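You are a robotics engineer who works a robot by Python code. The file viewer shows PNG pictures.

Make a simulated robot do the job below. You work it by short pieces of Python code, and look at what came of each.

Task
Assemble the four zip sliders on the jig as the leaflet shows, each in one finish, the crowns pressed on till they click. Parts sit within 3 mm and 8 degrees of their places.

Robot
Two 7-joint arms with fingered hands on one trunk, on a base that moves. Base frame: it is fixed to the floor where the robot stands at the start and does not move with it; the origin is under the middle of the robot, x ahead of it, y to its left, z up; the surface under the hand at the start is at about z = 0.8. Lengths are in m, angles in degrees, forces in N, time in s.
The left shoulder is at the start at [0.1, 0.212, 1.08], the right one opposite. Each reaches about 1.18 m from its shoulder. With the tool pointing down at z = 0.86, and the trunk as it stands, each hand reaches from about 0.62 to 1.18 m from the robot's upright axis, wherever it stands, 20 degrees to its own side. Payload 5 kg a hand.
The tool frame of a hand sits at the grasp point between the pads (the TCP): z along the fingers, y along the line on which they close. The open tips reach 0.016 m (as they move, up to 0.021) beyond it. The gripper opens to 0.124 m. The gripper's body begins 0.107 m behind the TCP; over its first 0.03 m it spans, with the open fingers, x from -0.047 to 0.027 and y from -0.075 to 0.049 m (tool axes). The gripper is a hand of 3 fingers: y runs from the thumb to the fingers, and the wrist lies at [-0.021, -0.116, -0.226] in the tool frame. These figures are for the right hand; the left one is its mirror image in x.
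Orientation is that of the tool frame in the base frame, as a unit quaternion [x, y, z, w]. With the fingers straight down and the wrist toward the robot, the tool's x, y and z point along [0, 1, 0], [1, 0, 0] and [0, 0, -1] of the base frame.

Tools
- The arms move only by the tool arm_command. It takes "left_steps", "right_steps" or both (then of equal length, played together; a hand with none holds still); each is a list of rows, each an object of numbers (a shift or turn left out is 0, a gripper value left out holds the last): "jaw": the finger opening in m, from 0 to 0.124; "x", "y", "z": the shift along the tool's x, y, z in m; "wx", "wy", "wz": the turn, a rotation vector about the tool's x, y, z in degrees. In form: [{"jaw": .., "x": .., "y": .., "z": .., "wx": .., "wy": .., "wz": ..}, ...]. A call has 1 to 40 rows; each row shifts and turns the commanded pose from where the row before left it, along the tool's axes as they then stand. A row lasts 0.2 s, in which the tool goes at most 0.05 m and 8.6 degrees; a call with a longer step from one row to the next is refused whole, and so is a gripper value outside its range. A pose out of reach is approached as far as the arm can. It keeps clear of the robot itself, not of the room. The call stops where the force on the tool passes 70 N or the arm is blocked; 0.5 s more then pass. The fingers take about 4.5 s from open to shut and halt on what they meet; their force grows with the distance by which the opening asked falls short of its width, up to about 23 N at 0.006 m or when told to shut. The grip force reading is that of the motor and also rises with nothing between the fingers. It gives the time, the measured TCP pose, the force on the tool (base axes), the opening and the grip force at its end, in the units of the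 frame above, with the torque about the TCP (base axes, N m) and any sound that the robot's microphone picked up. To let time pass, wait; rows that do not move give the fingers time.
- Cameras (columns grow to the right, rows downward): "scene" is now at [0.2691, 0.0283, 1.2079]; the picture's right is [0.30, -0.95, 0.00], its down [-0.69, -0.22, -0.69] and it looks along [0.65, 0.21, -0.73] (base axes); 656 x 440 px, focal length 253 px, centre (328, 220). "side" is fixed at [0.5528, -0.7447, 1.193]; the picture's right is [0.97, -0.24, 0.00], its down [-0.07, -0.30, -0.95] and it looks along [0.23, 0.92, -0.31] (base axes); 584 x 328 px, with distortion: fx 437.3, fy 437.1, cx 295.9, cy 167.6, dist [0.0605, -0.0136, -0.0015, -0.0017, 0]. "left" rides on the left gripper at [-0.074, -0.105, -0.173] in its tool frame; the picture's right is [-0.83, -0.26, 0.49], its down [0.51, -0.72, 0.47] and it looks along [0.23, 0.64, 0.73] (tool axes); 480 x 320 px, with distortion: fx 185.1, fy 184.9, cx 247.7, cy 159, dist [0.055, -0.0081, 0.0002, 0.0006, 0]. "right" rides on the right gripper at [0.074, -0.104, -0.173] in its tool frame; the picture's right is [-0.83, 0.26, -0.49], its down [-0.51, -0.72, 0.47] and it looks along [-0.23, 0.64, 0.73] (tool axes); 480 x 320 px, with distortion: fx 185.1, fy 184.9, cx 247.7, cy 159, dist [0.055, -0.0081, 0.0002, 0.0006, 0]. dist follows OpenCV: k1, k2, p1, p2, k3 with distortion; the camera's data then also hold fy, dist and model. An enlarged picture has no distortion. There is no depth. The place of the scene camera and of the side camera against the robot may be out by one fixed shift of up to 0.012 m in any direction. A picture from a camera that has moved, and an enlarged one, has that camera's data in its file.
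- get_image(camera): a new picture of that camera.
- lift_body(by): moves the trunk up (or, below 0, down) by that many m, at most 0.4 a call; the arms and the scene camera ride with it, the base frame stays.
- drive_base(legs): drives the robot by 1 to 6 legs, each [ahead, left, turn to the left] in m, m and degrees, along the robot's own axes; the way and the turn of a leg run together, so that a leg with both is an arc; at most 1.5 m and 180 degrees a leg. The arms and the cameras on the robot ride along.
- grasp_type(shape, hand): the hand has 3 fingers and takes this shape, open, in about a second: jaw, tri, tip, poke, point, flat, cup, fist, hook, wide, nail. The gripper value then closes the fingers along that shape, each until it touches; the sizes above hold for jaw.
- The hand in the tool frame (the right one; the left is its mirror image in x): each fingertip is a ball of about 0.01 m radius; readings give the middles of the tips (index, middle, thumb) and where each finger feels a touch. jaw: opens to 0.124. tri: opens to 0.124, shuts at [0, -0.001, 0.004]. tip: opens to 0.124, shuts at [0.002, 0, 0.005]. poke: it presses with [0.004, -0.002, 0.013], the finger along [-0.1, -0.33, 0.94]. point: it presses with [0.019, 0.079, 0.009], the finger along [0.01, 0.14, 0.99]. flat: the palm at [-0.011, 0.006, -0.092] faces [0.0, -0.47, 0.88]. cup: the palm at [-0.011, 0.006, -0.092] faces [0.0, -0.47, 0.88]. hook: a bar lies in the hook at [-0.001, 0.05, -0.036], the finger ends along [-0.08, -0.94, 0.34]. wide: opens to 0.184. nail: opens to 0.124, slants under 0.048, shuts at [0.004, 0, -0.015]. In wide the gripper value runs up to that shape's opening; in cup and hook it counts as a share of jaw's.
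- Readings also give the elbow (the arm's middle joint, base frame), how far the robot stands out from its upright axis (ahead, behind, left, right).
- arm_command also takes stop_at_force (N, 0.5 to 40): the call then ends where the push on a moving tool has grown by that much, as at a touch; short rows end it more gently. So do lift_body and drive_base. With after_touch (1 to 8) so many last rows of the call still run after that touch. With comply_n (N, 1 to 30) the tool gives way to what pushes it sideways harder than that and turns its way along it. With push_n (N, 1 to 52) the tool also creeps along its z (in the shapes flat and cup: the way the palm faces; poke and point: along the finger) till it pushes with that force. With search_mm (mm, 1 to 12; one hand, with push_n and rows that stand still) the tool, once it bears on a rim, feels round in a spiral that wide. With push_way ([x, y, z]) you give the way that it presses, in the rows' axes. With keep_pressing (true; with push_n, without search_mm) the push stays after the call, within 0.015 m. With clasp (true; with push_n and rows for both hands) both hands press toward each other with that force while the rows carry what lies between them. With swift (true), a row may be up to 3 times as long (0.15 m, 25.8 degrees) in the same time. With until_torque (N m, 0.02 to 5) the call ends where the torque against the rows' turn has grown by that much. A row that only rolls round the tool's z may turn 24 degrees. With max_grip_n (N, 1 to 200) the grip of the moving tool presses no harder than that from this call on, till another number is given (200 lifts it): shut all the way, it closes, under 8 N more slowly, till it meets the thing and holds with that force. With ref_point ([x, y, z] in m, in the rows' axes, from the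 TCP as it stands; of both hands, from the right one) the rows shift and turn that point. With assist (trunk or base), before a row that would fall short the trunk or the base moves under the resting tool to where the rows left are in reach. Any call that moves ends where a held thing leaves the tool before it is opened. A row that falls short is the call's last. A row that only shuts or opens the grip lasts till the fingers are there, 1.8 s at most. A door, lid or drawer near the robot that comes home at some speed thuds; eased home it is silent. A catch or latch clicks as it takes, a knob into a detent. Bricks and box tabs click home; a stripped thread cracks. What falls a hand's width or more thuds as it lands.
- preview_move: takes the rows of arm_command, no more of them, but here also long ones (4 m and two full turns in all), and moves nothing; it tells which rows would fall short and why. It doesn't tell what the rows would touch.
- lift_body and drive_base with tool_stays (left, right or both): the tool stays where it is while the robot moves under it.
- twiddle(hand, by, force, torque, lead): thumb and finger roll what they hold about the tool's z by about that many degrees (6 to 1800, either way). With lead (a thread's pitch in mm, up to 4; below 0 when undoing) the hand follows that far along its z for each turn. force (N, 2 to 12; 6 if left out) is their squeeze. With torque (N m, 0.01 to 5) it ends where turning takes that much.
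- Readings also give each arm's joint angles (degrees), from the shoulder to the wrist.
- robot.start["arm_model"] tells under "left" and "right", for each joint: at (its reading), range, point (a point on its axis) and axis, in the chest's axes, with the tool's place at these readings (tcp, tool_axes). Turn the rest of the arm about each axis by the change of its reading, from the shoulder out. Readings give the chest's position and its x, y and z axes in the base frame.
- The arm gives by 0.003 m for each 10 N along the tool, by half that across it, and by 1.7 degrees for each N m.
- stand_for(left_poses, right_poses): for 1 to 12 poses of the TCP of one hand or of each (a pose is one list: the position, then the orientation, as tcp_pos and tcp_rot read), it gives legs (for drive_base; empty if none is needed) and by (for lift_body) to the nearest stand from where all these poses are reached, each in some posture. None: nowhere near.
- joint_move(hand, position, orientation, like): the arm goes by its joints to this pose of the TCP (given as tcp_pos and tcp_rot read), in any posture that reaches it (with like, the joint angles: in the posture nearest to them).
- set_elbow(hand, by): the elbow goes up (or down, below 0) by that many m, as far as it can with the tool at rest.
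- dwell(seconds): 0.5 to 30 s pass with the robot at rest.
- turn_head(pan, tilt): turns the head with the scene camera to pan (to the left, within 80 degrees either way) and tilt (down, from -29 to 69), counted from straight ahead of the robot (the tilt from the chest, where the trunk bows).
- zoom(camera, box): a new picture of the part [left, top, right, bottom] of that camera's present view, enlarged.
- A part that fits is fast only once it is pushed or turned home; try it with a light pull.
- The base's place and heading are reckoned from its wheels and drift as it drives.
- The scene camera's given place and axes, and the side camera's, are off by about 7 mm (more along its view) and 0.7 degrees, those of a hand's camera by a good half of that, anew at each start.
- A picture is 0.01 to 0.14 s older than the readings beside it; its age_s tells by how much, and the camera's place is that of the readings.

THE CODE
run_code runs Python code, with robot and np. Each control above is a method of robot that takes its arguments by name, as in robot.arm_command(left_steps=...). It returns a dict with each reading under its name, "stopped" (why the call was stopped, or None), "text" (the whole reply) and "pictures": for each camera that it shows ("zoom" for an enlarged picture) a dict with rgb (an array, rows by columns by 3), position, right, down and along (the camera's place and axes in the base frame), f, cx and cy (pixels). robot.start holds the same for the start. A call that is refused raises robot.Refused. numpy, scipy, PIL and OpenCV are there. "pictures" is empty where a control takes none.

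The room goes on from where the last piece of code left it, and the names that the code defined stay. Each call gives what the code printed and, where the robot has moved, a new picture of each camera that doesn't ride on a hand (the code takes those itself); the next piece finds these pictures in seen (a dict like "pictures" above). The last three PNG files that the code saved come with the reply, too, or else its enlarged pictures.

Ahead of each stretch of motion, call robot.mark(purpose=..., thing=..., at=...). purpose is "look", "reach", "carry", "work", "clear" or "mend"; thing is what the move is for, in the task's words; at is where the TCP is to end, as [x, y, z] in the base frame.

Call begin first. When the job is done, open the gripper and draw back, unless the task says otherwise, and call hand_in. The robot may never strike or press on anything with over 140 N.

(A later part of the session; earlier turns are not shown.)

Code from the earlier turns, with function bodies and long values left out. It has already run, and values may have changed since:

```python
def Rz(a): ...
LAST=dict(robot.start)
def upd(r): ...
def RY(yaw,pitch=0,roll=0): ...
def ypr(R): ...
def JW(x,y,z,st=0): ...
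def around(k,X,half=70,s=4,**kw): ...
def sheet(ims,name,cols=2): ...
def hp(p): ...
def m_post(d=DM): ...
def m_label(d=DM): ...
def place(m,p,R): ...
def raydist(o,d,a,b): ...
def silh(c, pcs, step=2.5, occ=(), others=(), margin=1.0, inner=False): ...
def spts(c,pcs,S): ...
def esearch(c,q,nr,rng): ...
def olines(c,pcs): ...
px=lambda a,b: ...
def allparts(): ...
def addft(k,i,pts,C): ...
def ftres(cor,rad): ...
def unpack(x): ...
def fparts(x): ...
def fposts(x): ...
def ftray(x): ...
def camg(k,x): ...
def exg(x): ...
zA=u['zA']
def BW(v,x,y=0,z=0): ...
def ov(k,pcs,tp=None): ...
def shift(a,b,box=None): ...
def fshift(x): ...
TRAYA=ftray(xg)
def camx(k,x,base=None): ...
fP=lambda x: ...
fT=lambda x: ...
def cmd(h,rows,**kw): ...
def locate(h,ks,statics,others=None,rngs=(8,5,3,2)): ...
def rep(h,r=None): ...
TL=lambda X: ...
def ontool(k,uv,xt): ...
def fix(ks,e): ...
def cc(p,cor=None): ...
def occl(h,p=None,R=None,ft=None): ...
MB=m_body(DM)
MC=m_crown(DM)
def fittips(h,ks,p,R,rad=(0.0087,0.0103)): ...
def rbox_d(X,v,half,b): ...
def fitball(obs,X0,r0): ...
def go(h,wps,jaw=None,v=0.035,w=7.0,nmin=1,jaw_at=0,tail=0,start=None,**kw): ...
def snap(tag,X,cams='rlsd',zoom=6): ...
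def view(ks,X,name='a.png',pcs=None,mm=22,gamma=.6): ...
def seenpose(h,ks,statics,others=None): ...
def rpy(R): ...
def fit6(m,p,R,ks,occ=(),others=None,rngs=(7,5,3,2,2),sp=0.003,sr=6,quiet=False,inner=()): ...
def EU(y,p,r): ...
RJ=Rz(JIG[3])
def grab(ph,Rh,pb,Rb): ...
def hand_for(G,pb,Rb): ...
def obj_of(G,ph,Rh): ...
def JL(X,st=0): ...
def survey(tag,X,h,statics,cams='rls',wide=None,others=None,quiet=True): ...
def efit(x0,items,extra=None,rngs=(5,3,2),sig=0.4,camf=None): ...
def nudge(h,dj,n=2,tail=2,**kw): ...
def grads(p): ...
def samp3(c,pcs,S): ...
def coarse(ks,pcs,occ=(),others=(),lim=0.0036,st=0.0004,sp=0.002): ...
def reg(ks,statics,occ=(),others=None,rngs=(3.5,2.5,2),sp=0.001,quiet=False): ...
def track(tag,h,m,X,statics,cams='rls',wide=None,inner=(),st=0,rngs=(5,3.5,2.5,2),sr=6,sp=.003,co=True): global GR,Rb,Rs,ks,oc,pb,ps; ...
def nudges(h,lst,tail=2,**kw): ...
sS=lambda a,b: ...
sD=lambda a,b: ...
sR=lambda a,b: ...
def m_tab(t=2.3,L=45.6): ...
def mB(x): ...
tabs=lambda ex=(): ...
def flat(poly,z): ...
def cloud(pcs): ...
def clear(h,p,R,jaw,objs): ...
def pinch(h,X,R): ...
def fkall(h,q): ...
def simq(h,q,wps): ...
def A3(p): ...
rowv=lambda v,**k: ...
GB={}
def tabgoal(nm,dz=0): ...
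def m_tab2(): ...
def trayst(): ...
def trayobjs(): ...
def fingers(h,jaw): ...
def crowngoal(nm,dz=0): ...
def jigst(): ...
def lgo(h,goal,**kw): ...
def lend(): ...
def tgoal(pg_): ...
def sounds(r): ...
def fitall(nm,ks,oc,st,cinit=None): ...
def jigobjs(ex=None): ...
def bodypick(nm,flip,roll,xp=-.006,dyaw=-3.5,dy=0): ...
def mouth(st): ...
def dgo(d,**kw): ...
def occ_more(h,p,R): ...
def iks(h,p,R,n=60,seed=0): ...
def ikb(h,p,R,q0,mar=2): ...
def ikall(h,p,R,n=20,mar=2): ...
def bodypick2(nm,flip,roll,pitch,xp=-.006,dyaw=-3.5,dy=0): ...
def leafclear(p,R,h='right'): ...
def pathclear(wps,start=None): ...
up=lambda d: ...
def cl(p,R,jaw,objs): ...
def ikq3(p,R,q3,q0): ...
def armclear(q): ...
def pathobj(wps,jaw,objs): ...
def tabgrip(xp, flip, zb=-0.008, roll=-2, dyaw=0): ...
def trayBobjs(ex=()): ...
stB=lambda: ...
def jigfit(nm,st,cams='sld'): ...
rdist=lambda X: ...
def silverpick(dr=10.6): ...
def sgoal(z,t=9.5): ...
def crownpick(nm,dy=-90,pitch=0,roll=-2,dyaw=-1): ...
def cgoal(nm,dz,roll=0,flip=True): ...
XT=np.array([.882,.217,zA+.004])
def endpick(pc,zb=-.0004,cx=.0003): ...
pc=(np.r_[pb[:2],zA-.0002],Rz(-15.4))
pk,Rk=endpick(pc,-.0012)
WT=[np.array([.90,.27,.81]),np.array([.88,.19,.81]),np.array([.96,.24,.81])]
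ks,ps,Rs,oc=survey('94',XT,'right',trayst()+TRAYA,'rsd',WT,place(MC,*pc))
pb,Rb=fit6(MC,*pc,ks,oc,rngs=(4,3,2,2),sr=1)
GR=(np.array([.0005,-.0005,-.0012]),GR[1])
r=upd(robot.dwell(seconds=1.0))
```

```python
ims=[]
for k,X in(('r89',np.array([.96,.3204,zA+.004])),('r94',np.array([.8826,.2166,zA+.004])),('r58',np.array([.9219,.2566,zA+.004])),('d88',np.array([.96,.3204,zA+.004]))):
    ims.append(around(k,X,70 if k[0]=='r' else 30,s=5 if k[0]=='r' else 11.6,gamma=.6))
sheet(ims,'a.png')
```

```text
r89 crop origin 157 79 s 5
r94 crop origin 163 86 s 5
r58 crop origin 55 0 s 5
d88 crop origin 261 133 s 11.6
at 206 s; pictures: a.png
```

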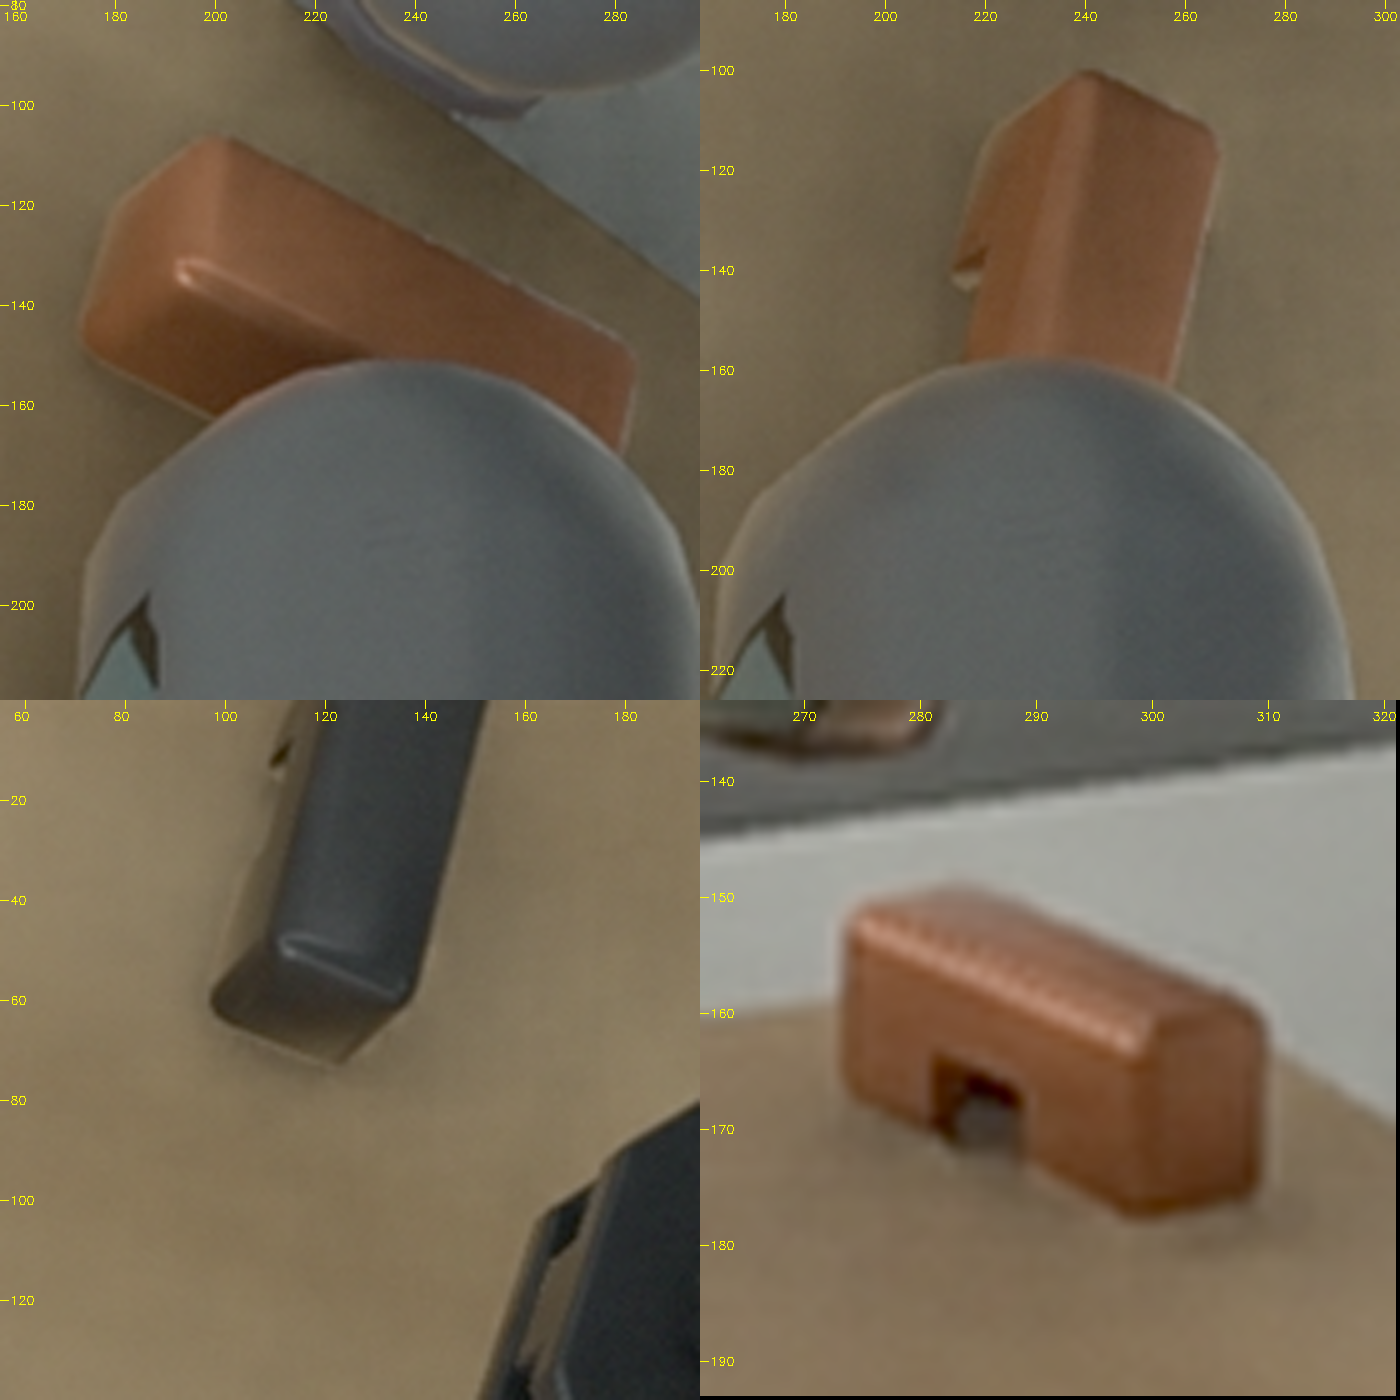

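```python
def crownm(L,W,H,cw,ce,nw,nh,b=.0005):
    l=L/2-b; w=W/2-b; h=H-b
    top=np.array([[sx*l,sy*w,z] for sx in(-1,1) for sy in(-1,1) for z in(nh+b,h-cw)]+[[sx*(l-ce),sy*(w-cw),h] for sx in(-1,1) for sy in(-1,1)])
    legs=[np.array([[s*x,sy*w,z] for x in(nw/2+b,l) for sy in(-1,1) for z in(b,nh+b+.0001)]) for s in(-1,1)]
    return [(top,b)]+[(v,b) for v in legs]
def ocl(k,tag):
    p,R=hp('r'+tag); return p,R
sets=[(['r88','l88','d88'],occl('right',*hp('r88'),ft=[[0.0052,0.017,-0.0147],[-0.0132,-0.004,-0.0567],[0.0031,-0.0186,-0.0167]]),0),
      (['r89','l89','d89'],occl('right',*hp('r89'),ft=[[0.0052,0.017,-0.0147],[-0.0132,-0.004,-0.0567],[0.0031,-0.0186,-0.0167]]),0),
      (['r93','s93','d93'],occl('right',*hp('r93'),ft=[[0.0046,0.0191,-0.015],[-0.0128,-0.0041,-0.0569],[0.0032,-0.0226,-0.0155]]),1),
      (['r94','s94','d94'],occl('right',*hp('r94'),ft=[[0.0046,0.0191,-0.015],[-0.0128,-0.0041,-0.0569],[0.0032,-0.0226,-0.0155]]),1),
      (['r58','l58','d58','s46','l46','d88'],[],2)]
base=[(.9601,.3204,107.7),(.8826,.2165,-15.5),(.9219,.2566,4.0)]
items=[]; n=0
for keys,o,b in sets:
    for k in keys:
        def f(x,b=b,n=n): return place(crownm(*x[:7]),np.r_[base[b][:2],zA]+x[10+3*n:13+3*n],Rz(base[b][2]+np.degrees(x[7+b])))
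        items.append((k,f,o,None)); n+=1
d0=np.array([.0198,.0066,.0083,.0008,.0003,.006,.0036])
x=efit(np.r_[d0,np.zeros(3+3*n)],items,lambda x:np.r_[(x[:7]-d0)/.0005,x[7:10]/.05,x[10:]/.0003],rngs=(3,2.5,2,2))
print((x[:7]*1000).round(2),np.degrees(x[7:10]).round(1),efit.info); print((x[10:].reshape(-1,3).mean(0)*1000).round(2))
MC0=MC; MC2=crownm(*x[:7])
ims=[]
for i in(3,9,11,2):
    k,f,o,_=items[i]; pcs=f(x); X=pcs[0][0].mean(0)-[0,0,.002]
    ims.append(around(k,X,70 if k[0]=='r' else 35,s=5 if k[0]=='r' else 10,lines=olines(cc(k),pcs),gamma=.6))
sheet(ims,'a.png')
for r0 in(0,-5,-12):
    y=rpy(Rb)[0]; R1=EU(y,0,r0); c=pb+Rb@[0,0,.005]; p1,R1=fit6(MC2,c-R1@[0,0,.005],R1,ks,oc,rngs=(4,3,2,2,2),sr=10)
view(ks,pb+[0,0,.004],'b.png',pcs=place(MC2,p1,R1),mm=16)
```

```text
[19.38  6.55  7.66 -0.15 -0.16  5.49  2.79] [-0.2  0.   0.1] [('r88', 59, 0.13), ('l88', 15, 0.12), ('d88', 37, 0.13), ('r89', 60, 0.23), ('l89', 7, 0.17), ('d89', 23, 0.16), ('r93', 49, 0.22), ('s93', 36, 0.14), ('d93', 42, 0.26), ('r94', 49, 0.15), ('s94', 25, 0.34), ('d94', 44, 0.27), ('r58', 60, 0.16), ('l58', 31, 0.31), ('d58', 45, 0.15), ('s46', 31, 0.1), ('l46', 31, 0.32), ('d88', 45, 0.12)]
[ 0.07 -0.    0.2 ]
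r89 crop origin 158 78 s 5
r94 crop origin 163 85 s 5
d94 crop origin 254 125 s 10
d88 crop origin 256 128 s 10
fit [0.8817 0.2167 0.8239] ypr [-14.1   0.2  -7.4] sd [0.05 0.04 0.03] [0.4 0.3 0.3] [('r96', 37, 0.26), ('s96', 20, 0.34), ('d96', 38, 0.22)]
fit [0.8817 0.2167 0.8239] ypr [-14.1   0.2  -7.4] sd [0.05 0.04 0.03] [0.4 0.3 0.3] [('r96', 37, 0.27), ('s96', 20, 0.34), ('d96', 38, 0.22)]
fit [0.8817 0.2167 0.8239] ypr [-14.1   0.2  -7.5] sd [0.05 0.04 0.03] [0.4 0.3 0.3] [('r96', 37, 0.28), ('s96', 20, 0.34), ('d96', 38, 0.22)]
r96 crop origin 156 78 s 4.216867469879518
s96 crop origin 291 188 s 10.294117647058824
d96 crop origin 250 125 s 9.210526315789474
at 206 s; pictures: a.png, b.png
```

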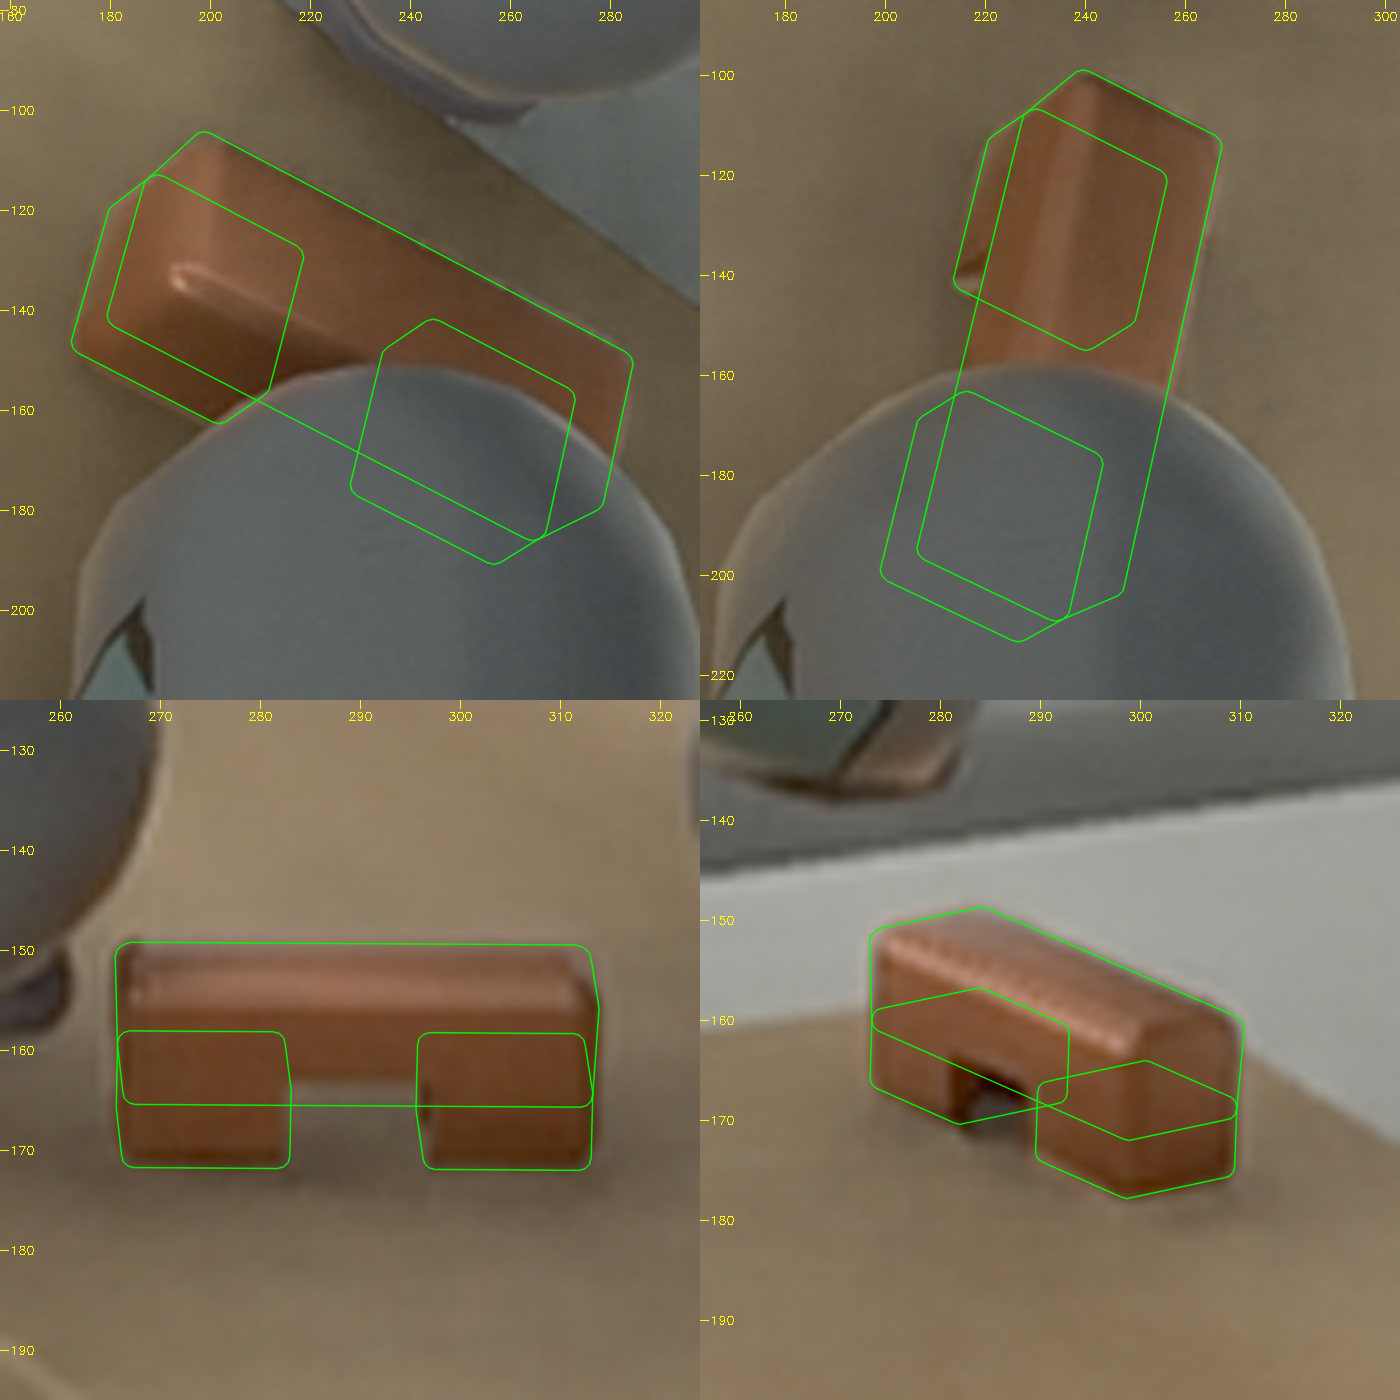

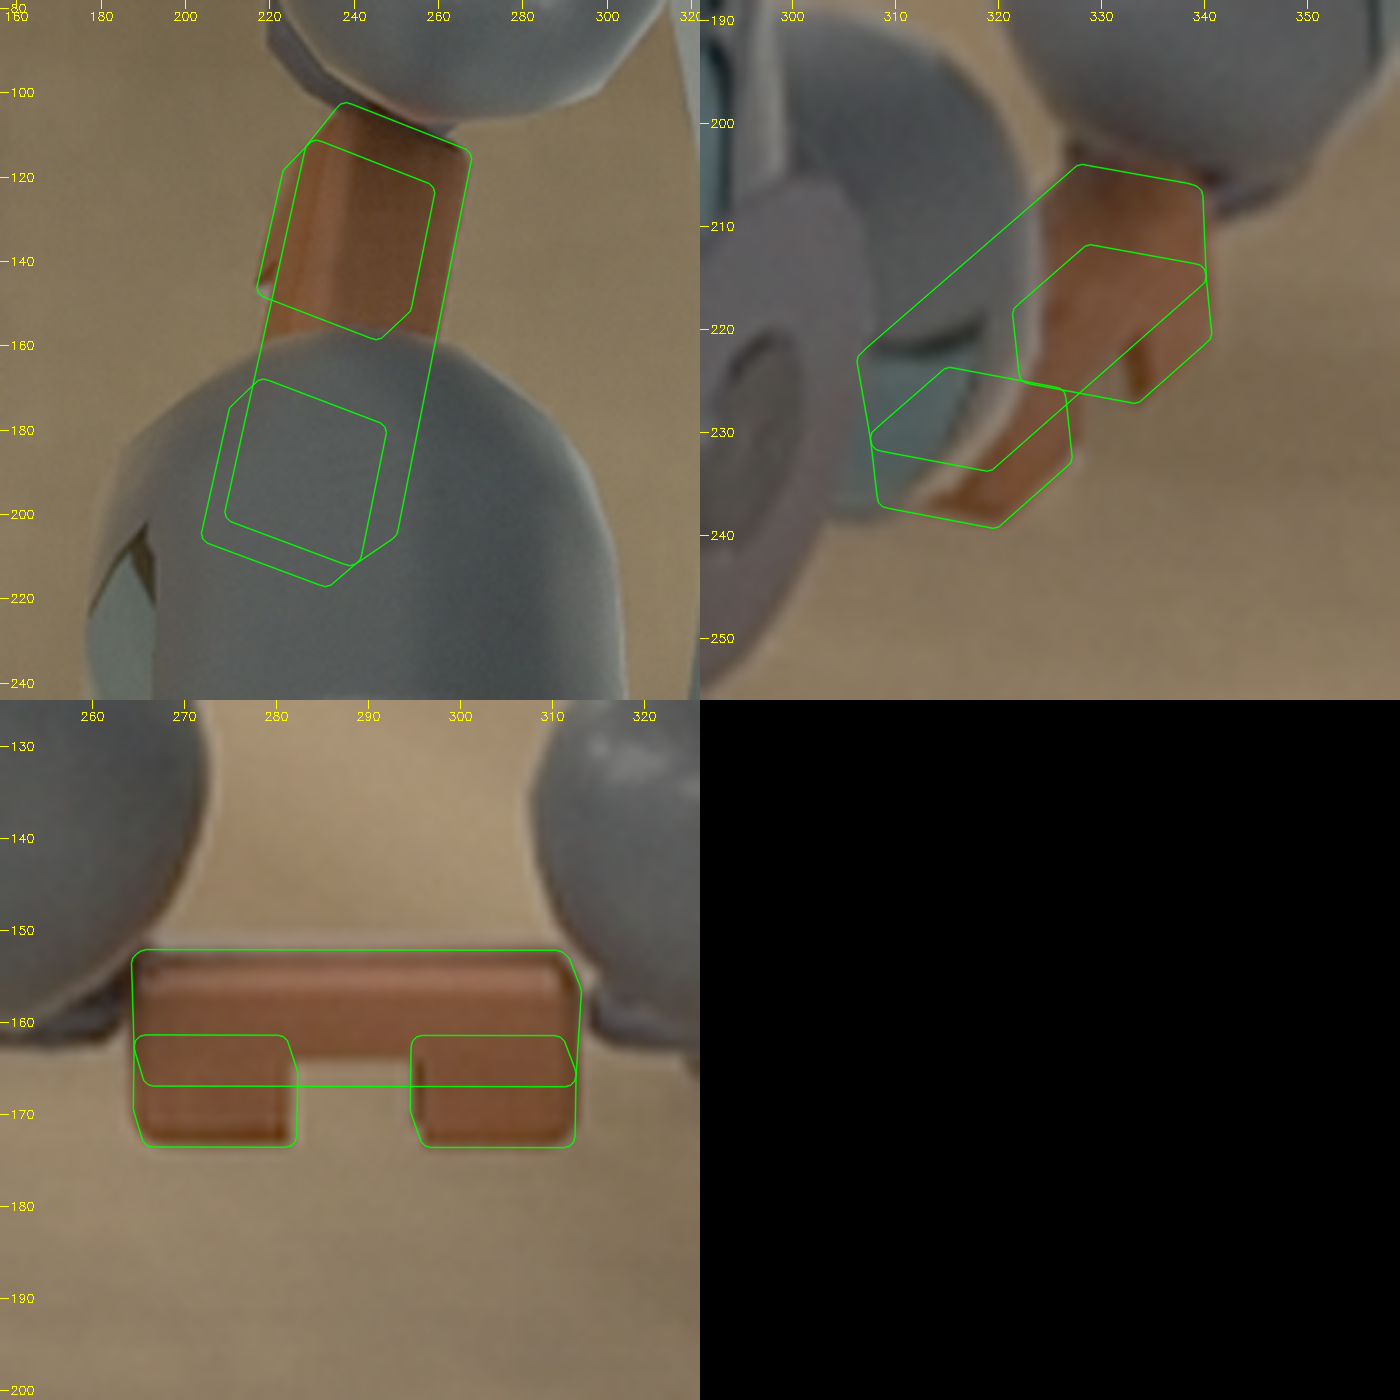

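```python
d0=np.array([.0196,.0066,.0082,.0007,.0000,.006,.0039]); sd=np.array([.5,.5,.5,.02,.02,.2,.2])/1000
x=efit(np.r_[d0,np.zeros(3+3*n)],items,lambda x:np.r_[(x[:7]-d0)/sd,x[7:10]/.05,x[10:]/.0003],rngs=(2.5,2,2))
print((x[:7]*1000).round(2),[a[2] for a in efit.info],(x[10:].reshape(-1,3).mean(0)*1000).round(2)); MC2=crownm(*x[:7])
pb,Rb=fit6(MC2,p1,R1,ks,oc,rngs=(3,2,2,2),sr=10); GR=grab(ps,Rs,pb,Rb)
ph,Rh=hand_for(GR,*crowngoal('copper',.0135)); pe,_=hand_for(GR,*crowngoal('copper',.001)); print(ph,ypr(Rh),cl(pe,Rh,.012,jigobjs()))
wps=[(ps+[-.004,-.006,.02],Rs),(np.array([.81,.11,.895]),RY(-6,ypr(Rh)[1]/2,0)),(ph+[.006,.015,.02],Rh),(ph,Rh)]
mn=pathobj(wps,.012,jigobjs()); ac=min(armclear(q) for q in simq('right',LAST['right_joint angles'],wps)); print(mn,pathclear(wps),ac); assert all(v>4 for v in mn.values()) and pathclear(wps)>20 and ac>.1 and abs(rpy(Rb)[2]+7)<4
r=lgo('right',wps,v=.025,w=6,tail=1); sounds(r)
XJ=JW(-.02,0,.010,2); WJ=[JW(-.02,-.08,-.03),JW(-.0,-.12,-.0)]
track('97','right',MC2,XJ,jigst(),cams='rlsd',wide=WJ,st=2,sr=4); lend()
print('goal',JL(crowngoal('copper')[0],2),rpy(RJ.T@crowngoal('copper')[1]),GR[0]*1000)
view(ks,XJ,'a.png',pcs=place(MC2,pb,Rb)+place(MB[4:],*GB['copper']),mm=22)
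```

```text
[19.33  6.85  7.94  0.67 -0.01  5.78  3.62] [0.16, 0.09, 0.24, 0.27, 0.08, 0.25, 0.23, 0.18, 0.37, 0.17, 0.44, 0.34, 0.27, 0.3, 0.16, 0.19, 0.38, 0.15] [0.08 0.01 0.24]
fit [0.8816 0.2165 0.824 ] ypr [-13.8   0.4  -8.4] sd [0.05 0.04 0.03] [0.5 0.3 0.4] [('r96', 36, 0.21), ('s96', 19, 0.4), ('d96', 43, 0.31)]
[ 0.7469 -0.0113  0.8652] [2.7219 8.3492 0.0734] {'copperB:i1': 3.4, 'copperB:t1': 2.4, 'copperT:i1': 4.0}
{} 28 0.168
right t 209.0 stop None p [ 0.7471 -0.0119  0.8672] ypr [2.7  8.21 0.48] F [0.2, 0.4, 0.1] gap 0.0119 grip 5.6 
  tips [[0.0056, 0.0153, -0.0141], [-0.0131, -0.0034, -0.0682], [0.0034, -0.0194, -0.0157]] q [124.1, 39.5, -86.3, 115.0, 55.9, -75.7, 79.0]
  extra {'right_touch': [[0.0002, 0.0081, -0.0064], None, [-0.0005, -0.0116, -0.0061]]}
  text: []
r reg [-0.07  1.14  0.05] [(225, 0.22), (623, 0.16), (385, 0.17)]
l reg [0.8  1.19 0.54] [(604, 0.22), (885, 0.23), (601, 0.38)]
s reg [ 0.28  0.1  -0.3 ] [(867, 0.12), (987, 0.12), (873, 0.12)]
d reg [ 0.03  0.08 -0.09] [(675, 0.14), (810, 0.18), (708, 0.13)]
seen [ 0.7471 -0.0107  0.8673] [2.7  8.21 0.48]
fit [ 0.7464 -0.0099  0.8684] ypr [7.7 0.1 3.9] sd [0.03 0.03 0.03] [0.5 0.3 0.3] [('r97', 36, 0.25), ('l97', 37, 0.69), ('d97', 53, 0.21)]
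pred [-19.85   0.95  15.54] [-1.   0.4 -0.1] fit [-19.38   1.1   14.76] [-1.1  0.1  3.9]
move err [0.21 0.57 2.03] [-0.09  0.42 -0.03] dq [ -0.9  40.6   6.   46.7   3.6  11.2 -11. ]
goal [-20.08   0.38   0.  ] [-0.9366  0.      0.    ] [ 1.0412 -0.6567 -0.9789]
r97 crop origin 136 50 s 3.1531531531531534
l97 crop origin 227 102 s 5.932203389830509
s97 crop origin 269 158 s 5.737704918032787
d97 crop origin 222 94 s 5.072463768115942
at 209 s; pictures: scene, side, a.png
```

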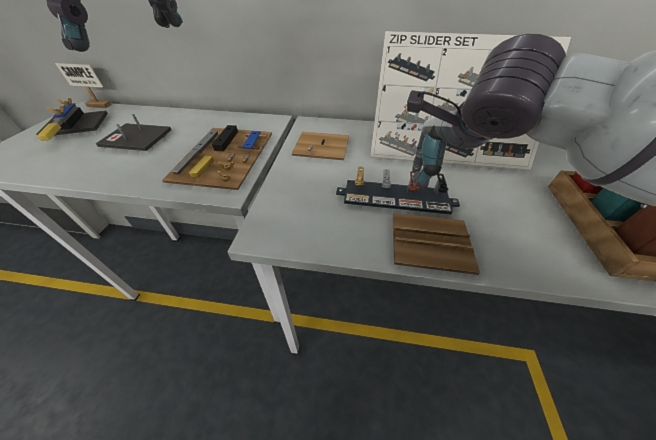

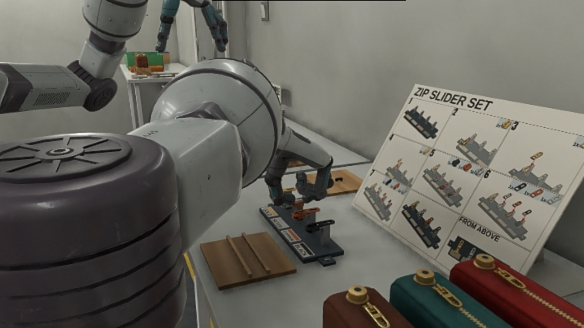

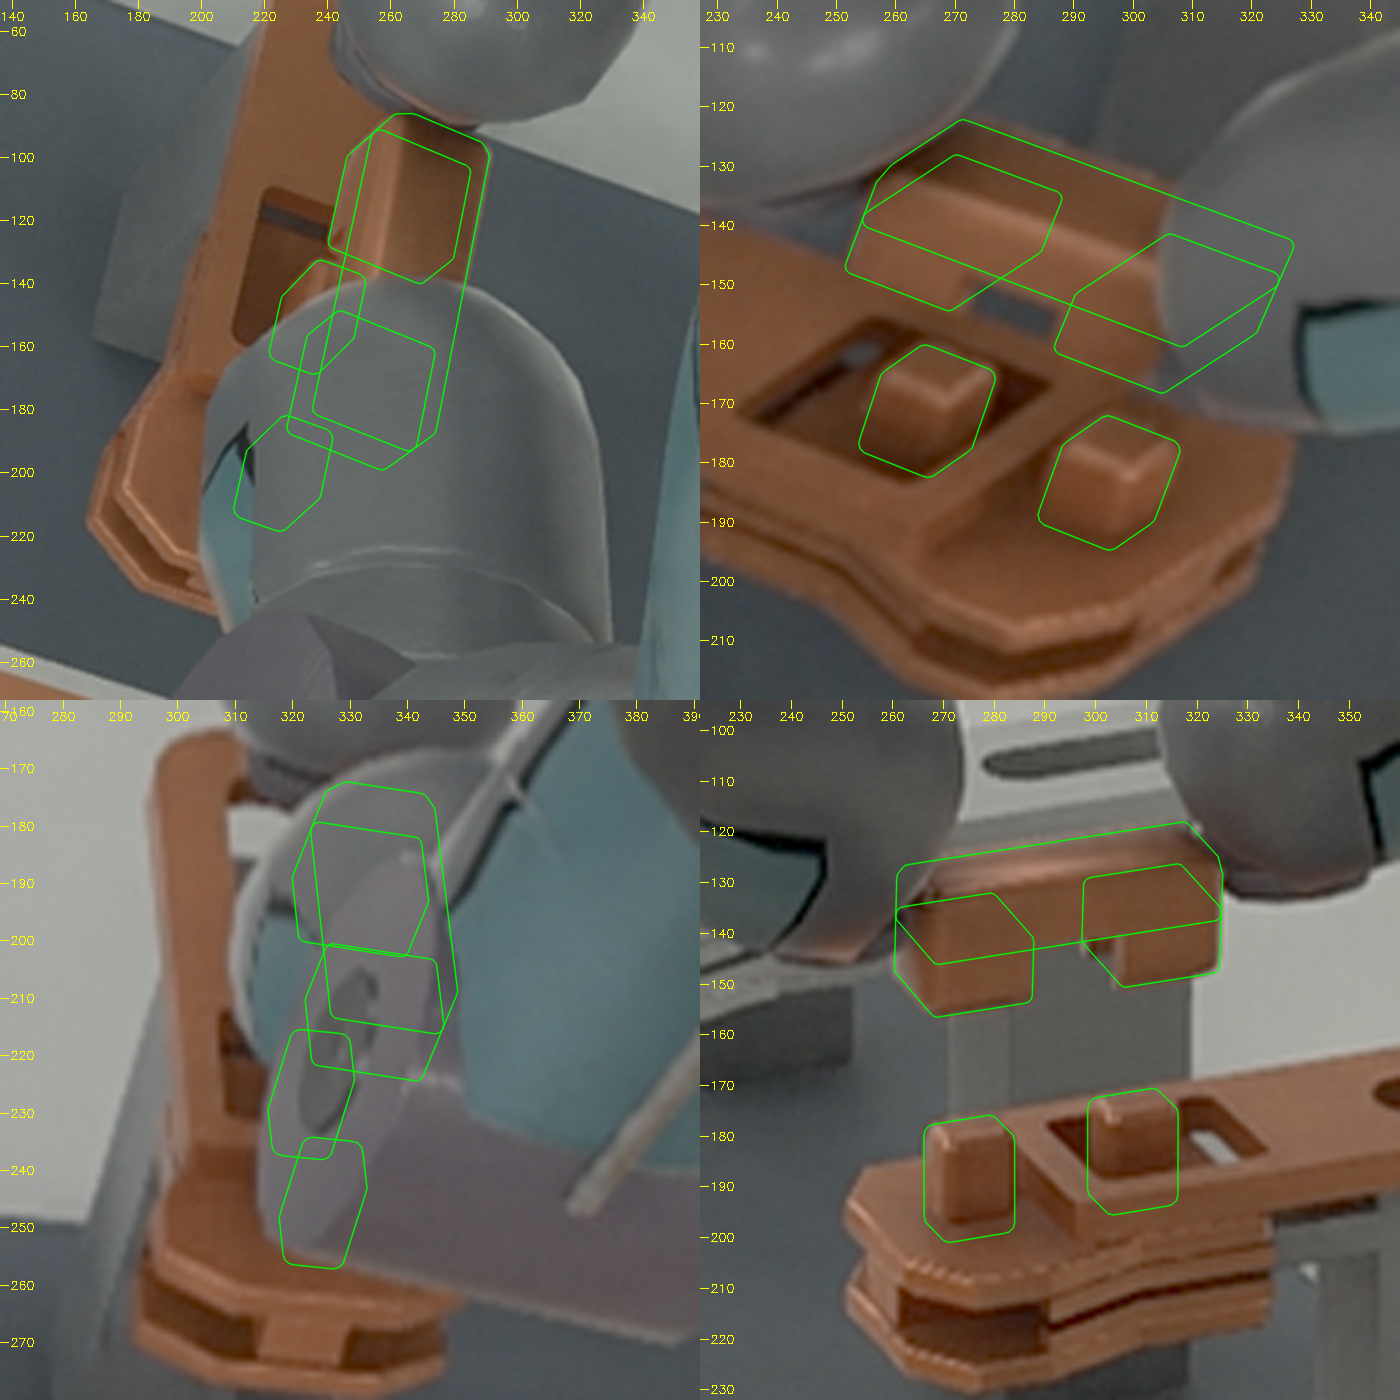

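```python
ph,Rh=hand_for(GR,*cgoal('copper',.0078,1.0,False))
r=lgo('right',[(ph+[0,0,.002],Rh),(ph,Rh)],v=.0025,w=1.5,tail=2,stop_at_force=3); sounds(r)
XJ=JW(-.02,0,.006,2)
track('98','right',MC2,XJ,jigst(),cams='rld',wide=WJ,st=2,sr=3,co=False); lend()
print('goal',JL(crowngoal('copper')[0],2),GR[0]*1000)
view(ks,XJ,'a.png',pcs=place(MC2,pb,Rb)+place(MB[4:],*GB['copper']),mm=20)
```

```text
right t 210.2 stop None p [ 0.7443 -0.0122  0.8611] ypr [2.8  5.64 0.3 ] F [0.0, 0.7, -0.2] gap 0.0119 grip 6.0 
  tips [[0.0056, 0.0153, -0.0141], [-0.0131, -0.0034, -0.0682], [0.0034, -0.0194, -0.0157]] q [124.7, 38.4, -88.0, 115.0, 54.9, -77.3, 79.1]
  extra {'right_mean force': [0.24, -0.05, -0.32], 'right_touch': [[-0.0002, 0.0083, -0.0057], None, [-0.0019, -0.0114, -0.006]]}
  text: []
r reg [ 0.64  0.91 -0.49] [(208, 0.28), (618, 0.15), (381, 0.15)]
l reg [0.62 1.12 0.6 ] [(540, 0.2), (841, 0.2), (517, 0.38)]
d reg [ 0.04  0.08 -0.06] [(661, 0.17), (781, 0.15), (669, 0.17)]
seen [ 0.7449 -0.0113  0.8606] [2.8  5.64 0.3 ]
fit [ 0.7443 -0.0101  0.862 ] ypr [ 7.5 -0.2  3.9] sd [0.04 0.03 0.03] [0.5 0.3 0.3] [('r98', 36, 0.18), ('l98', 35, 0.81), ('d98', 54, 0.34)]
pred [-21.55   0.95   8.08] [-1.   0.1  1.3] fit [-21.49   1.16   8.4 ] [-1.3 -0.2  3.9]
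move err [-1.48  0.57  0.27] [ 0.27  0.13 -0.01] dq [ 0.6 -1.1 -1.7  0.  -1.  -1.6  0.1]
goal [-20.08   0.38   0.  ] [ 1.2939 -0.6164 -1.2744]
r98 crop origin 139 63 s 3.4653465346534653
l98 crop origin 230 109 s 6.60377358490566
d98 crop origin 228 100 s 5.555555555555555
at 210 s; pictures: scene, side, a.png
```

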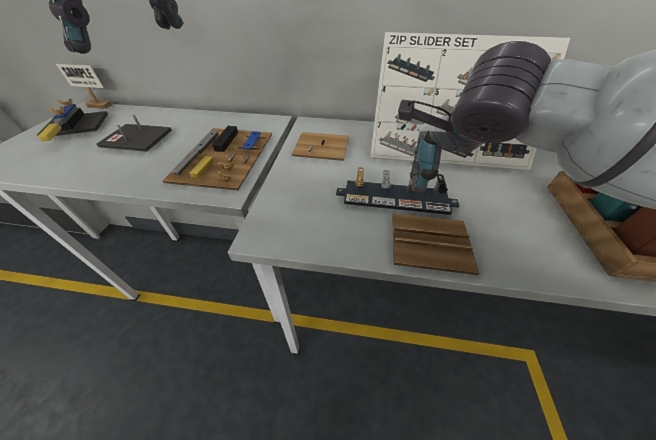

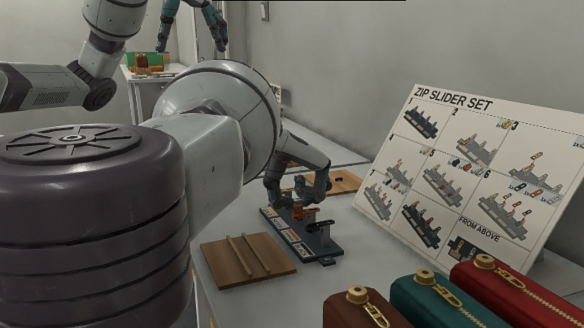

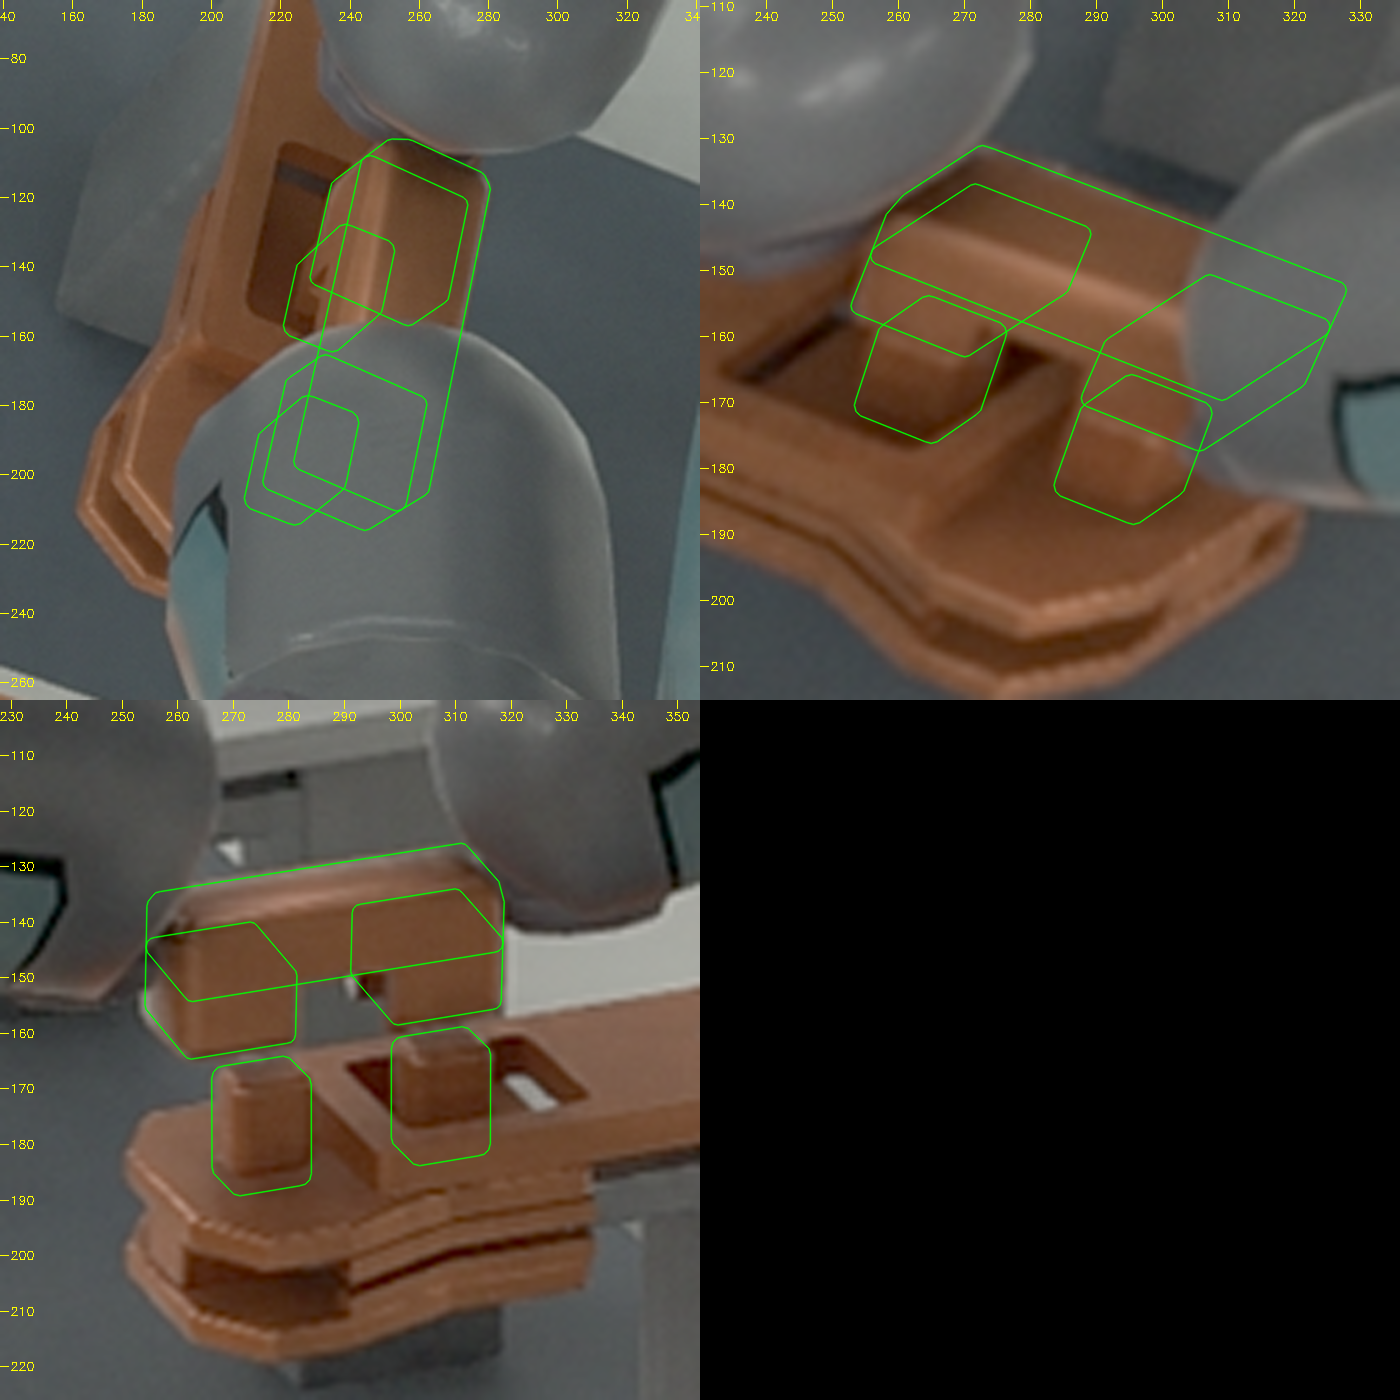

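```python
r=nudges('right',[(1.0,-.45,-.8),(.4,-.2,-.9)],tail=2); sounds(r)
track('99','right',MC2,XJ,jigst(),cams='rld',wide=WJ,st=2,sr=2,co=False)
print('goal',JL(crowngoal('copper')[0],2),GR[0]*1000)
view(ks[1:],XJ,'a.png',pcs=place(MC2,pb,Rb)+place(MB[4:],*GB['copper']),mm=20)
```

```text
right t 211.2 stop None p [ 0.7475 -0.0125  0.8574] ypr [2.71 5.64 0.28] F [-0.3, -0.1, -0.2] gap 0.0119 grip 5.0 
  tips [[0.0056, 0.0153, -0.0141], [-0.0131, -0.0034, -0.0682], [0.0034, -0.0194, -0.0157]] q [124.4, 38.5, -88.0, 114.8, 54.6, -77.0, 79.0]
  extra {'right_mean force': [0.19, -0.43, 0.36], 'right_touch': [[-0.0002, 0.0083, -0.0057], None, [-0.0008, -0.0114, -0.0054]]}
  text: []
r reg [-0.85  0.6   0.34] [(204, 0.27), (616, 0.1), (369, 0.12)]
l reg [0.8  1.   0.43] [(504, 0.2), (823, 0.2), (479, 0.38)]
d reg [ 0.04  0.09 -0.07] [(627, 0.17), (749, 0.15), (635, 0.16)]
seen [ 0.7466 -0.0119  0.8577] [2.71 5.64 0.28]
fit [ 0.7458 -0.0108  0.8593] ypr [7.4 1.1 3.7] sd [0.04 0.03 0.03] [0.5 0.3 0.3] [('r99', 34, 0.2), ('l99', 29, 0.51), ('d99', 52, 0.23)]
pred [-19.89   0.25   5.47] [-1.4 -0.2  3.9] fit [-20.08   0.28   5.68] [-1.3  1.1  3.7]
goal [-20.08   0.38   0.  ] [ 1.3306 -0.8084 -1.4819]
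l99 crop origin 230 110 s 6.60377358490566
d99 crop origin 228 100 s 5.555555555555555
at 211 s; pictures: scene, side, a.png
```

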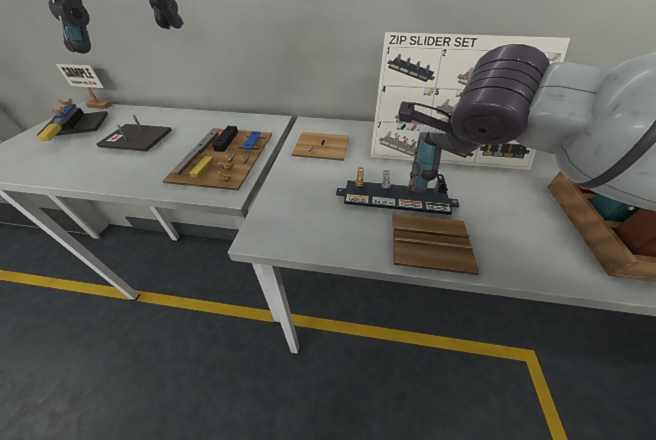

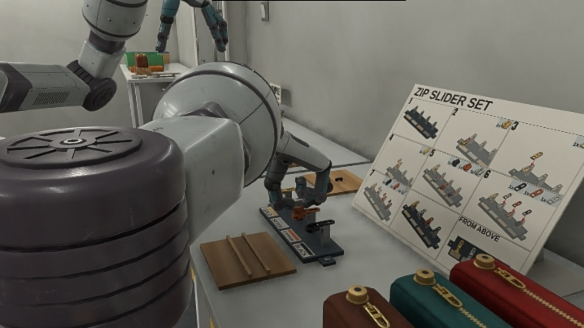

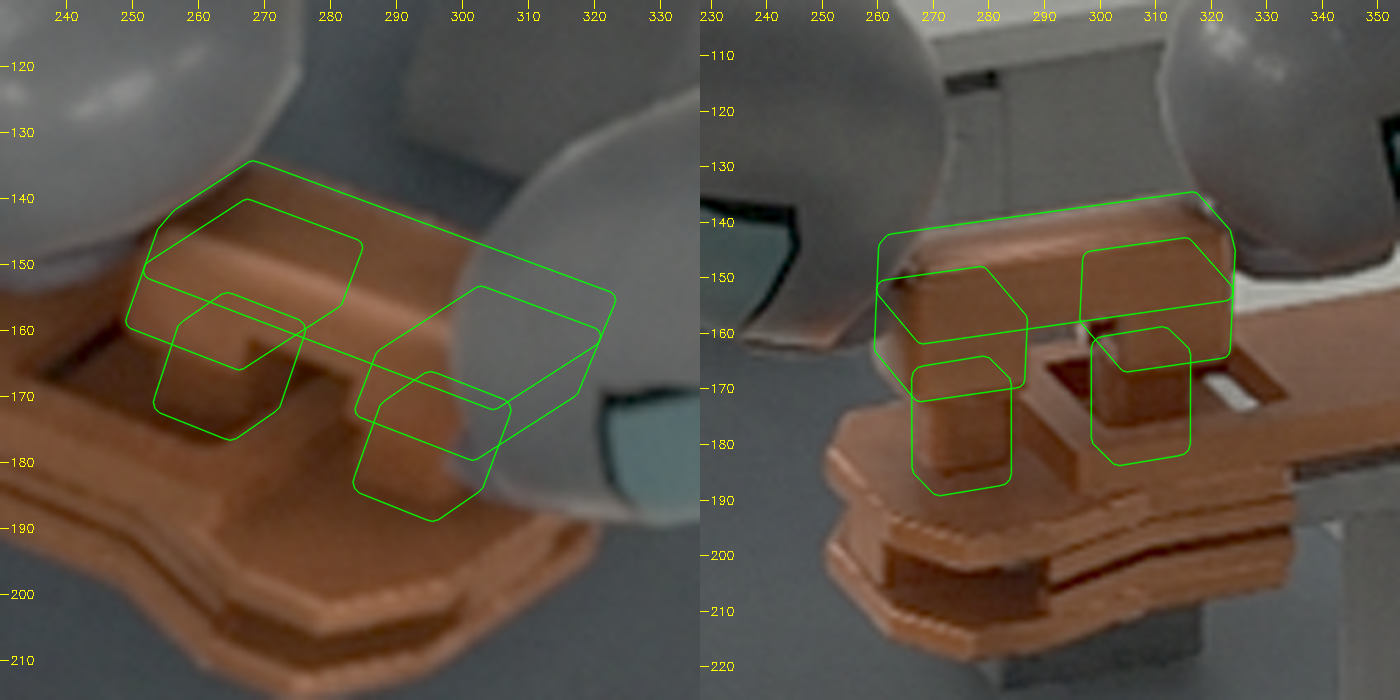

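```python
r=nudges('right',[(0,0,-.9),(0,0,-1),(0,.1,-1),(0,.1,-.9)],tail=2,stop_at_force=3); sounds(r)
track('100','right',MC2,XJ,jigst(),cams='rld',wide=WJ,st=2,sr=2,co=False)
print('goal',JL(crowngoal('copper')[0],2),GR[0]*1000)
view(ks[1:],XJ,'a.png',pcs=place(MC2,pb,Rb),mm=20)
```

```text
right t 212.5 stop None p [ 0.7465 -0.0114  0.855 ] ypr [2.63 5.67 0.28] F [-0.5, -0.3, -0.5] gap 0.0119 grip 4.5 
  tips [[0.0056, 0.0153, -0.0141], [-0.0131, -0.0034, -0.0682], [0.0034, -0.0194, -0.0157]] q [124.1, 38.4, -88.1, 114.8, 54.3, -76.9, 79.1]
  extra {'right_mean force': [0.42, -0.07, 0.08], 'right_touch': [[0.0001, 0.0071, -0.0063], None, [-0.0004, -0.0102, -0.006]]}
  text: []
r reg [ 0.08 -0.26 -0.45] [(210, 0.3), (589, 0.15), (367, 0.14)]
l reg [0.7  1.05 0.56] [(482, 0.27), (812, 0.23), (458, 0.4)]
d reg [ 0.03  0.05 -0.05] [(617, 0.18), (738, 0.16), (624, 0.17)]
seen [ 0.7466 -0.0116  0.8546] [2.63 5.67 0.28]
fit [ 0.7459 -0.0104  0.8561] ypr [6.8 1.4 5.2] sd [0.04 0.03 0.03] [0.5 0.3 0.3] [('r100', 35, 0.05), ('l100', 30, 0.42), ('d100', 51, 0.4)]
pred [-20.1    0.58   2.54] [-1.4  1.1  3.8] fit [-19.94   0.63   2.43] [-2.   1.4  5.2]
goal [-20.08   0.38   0.  ] [ 1.3853 -0.6502 -1.3631]
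l100 crop origin 229 110 s 6.60377358490566
d100 crop origin 228 100 s 5.555555555555555
at 213 s; pictures: scene, side, a.png
```

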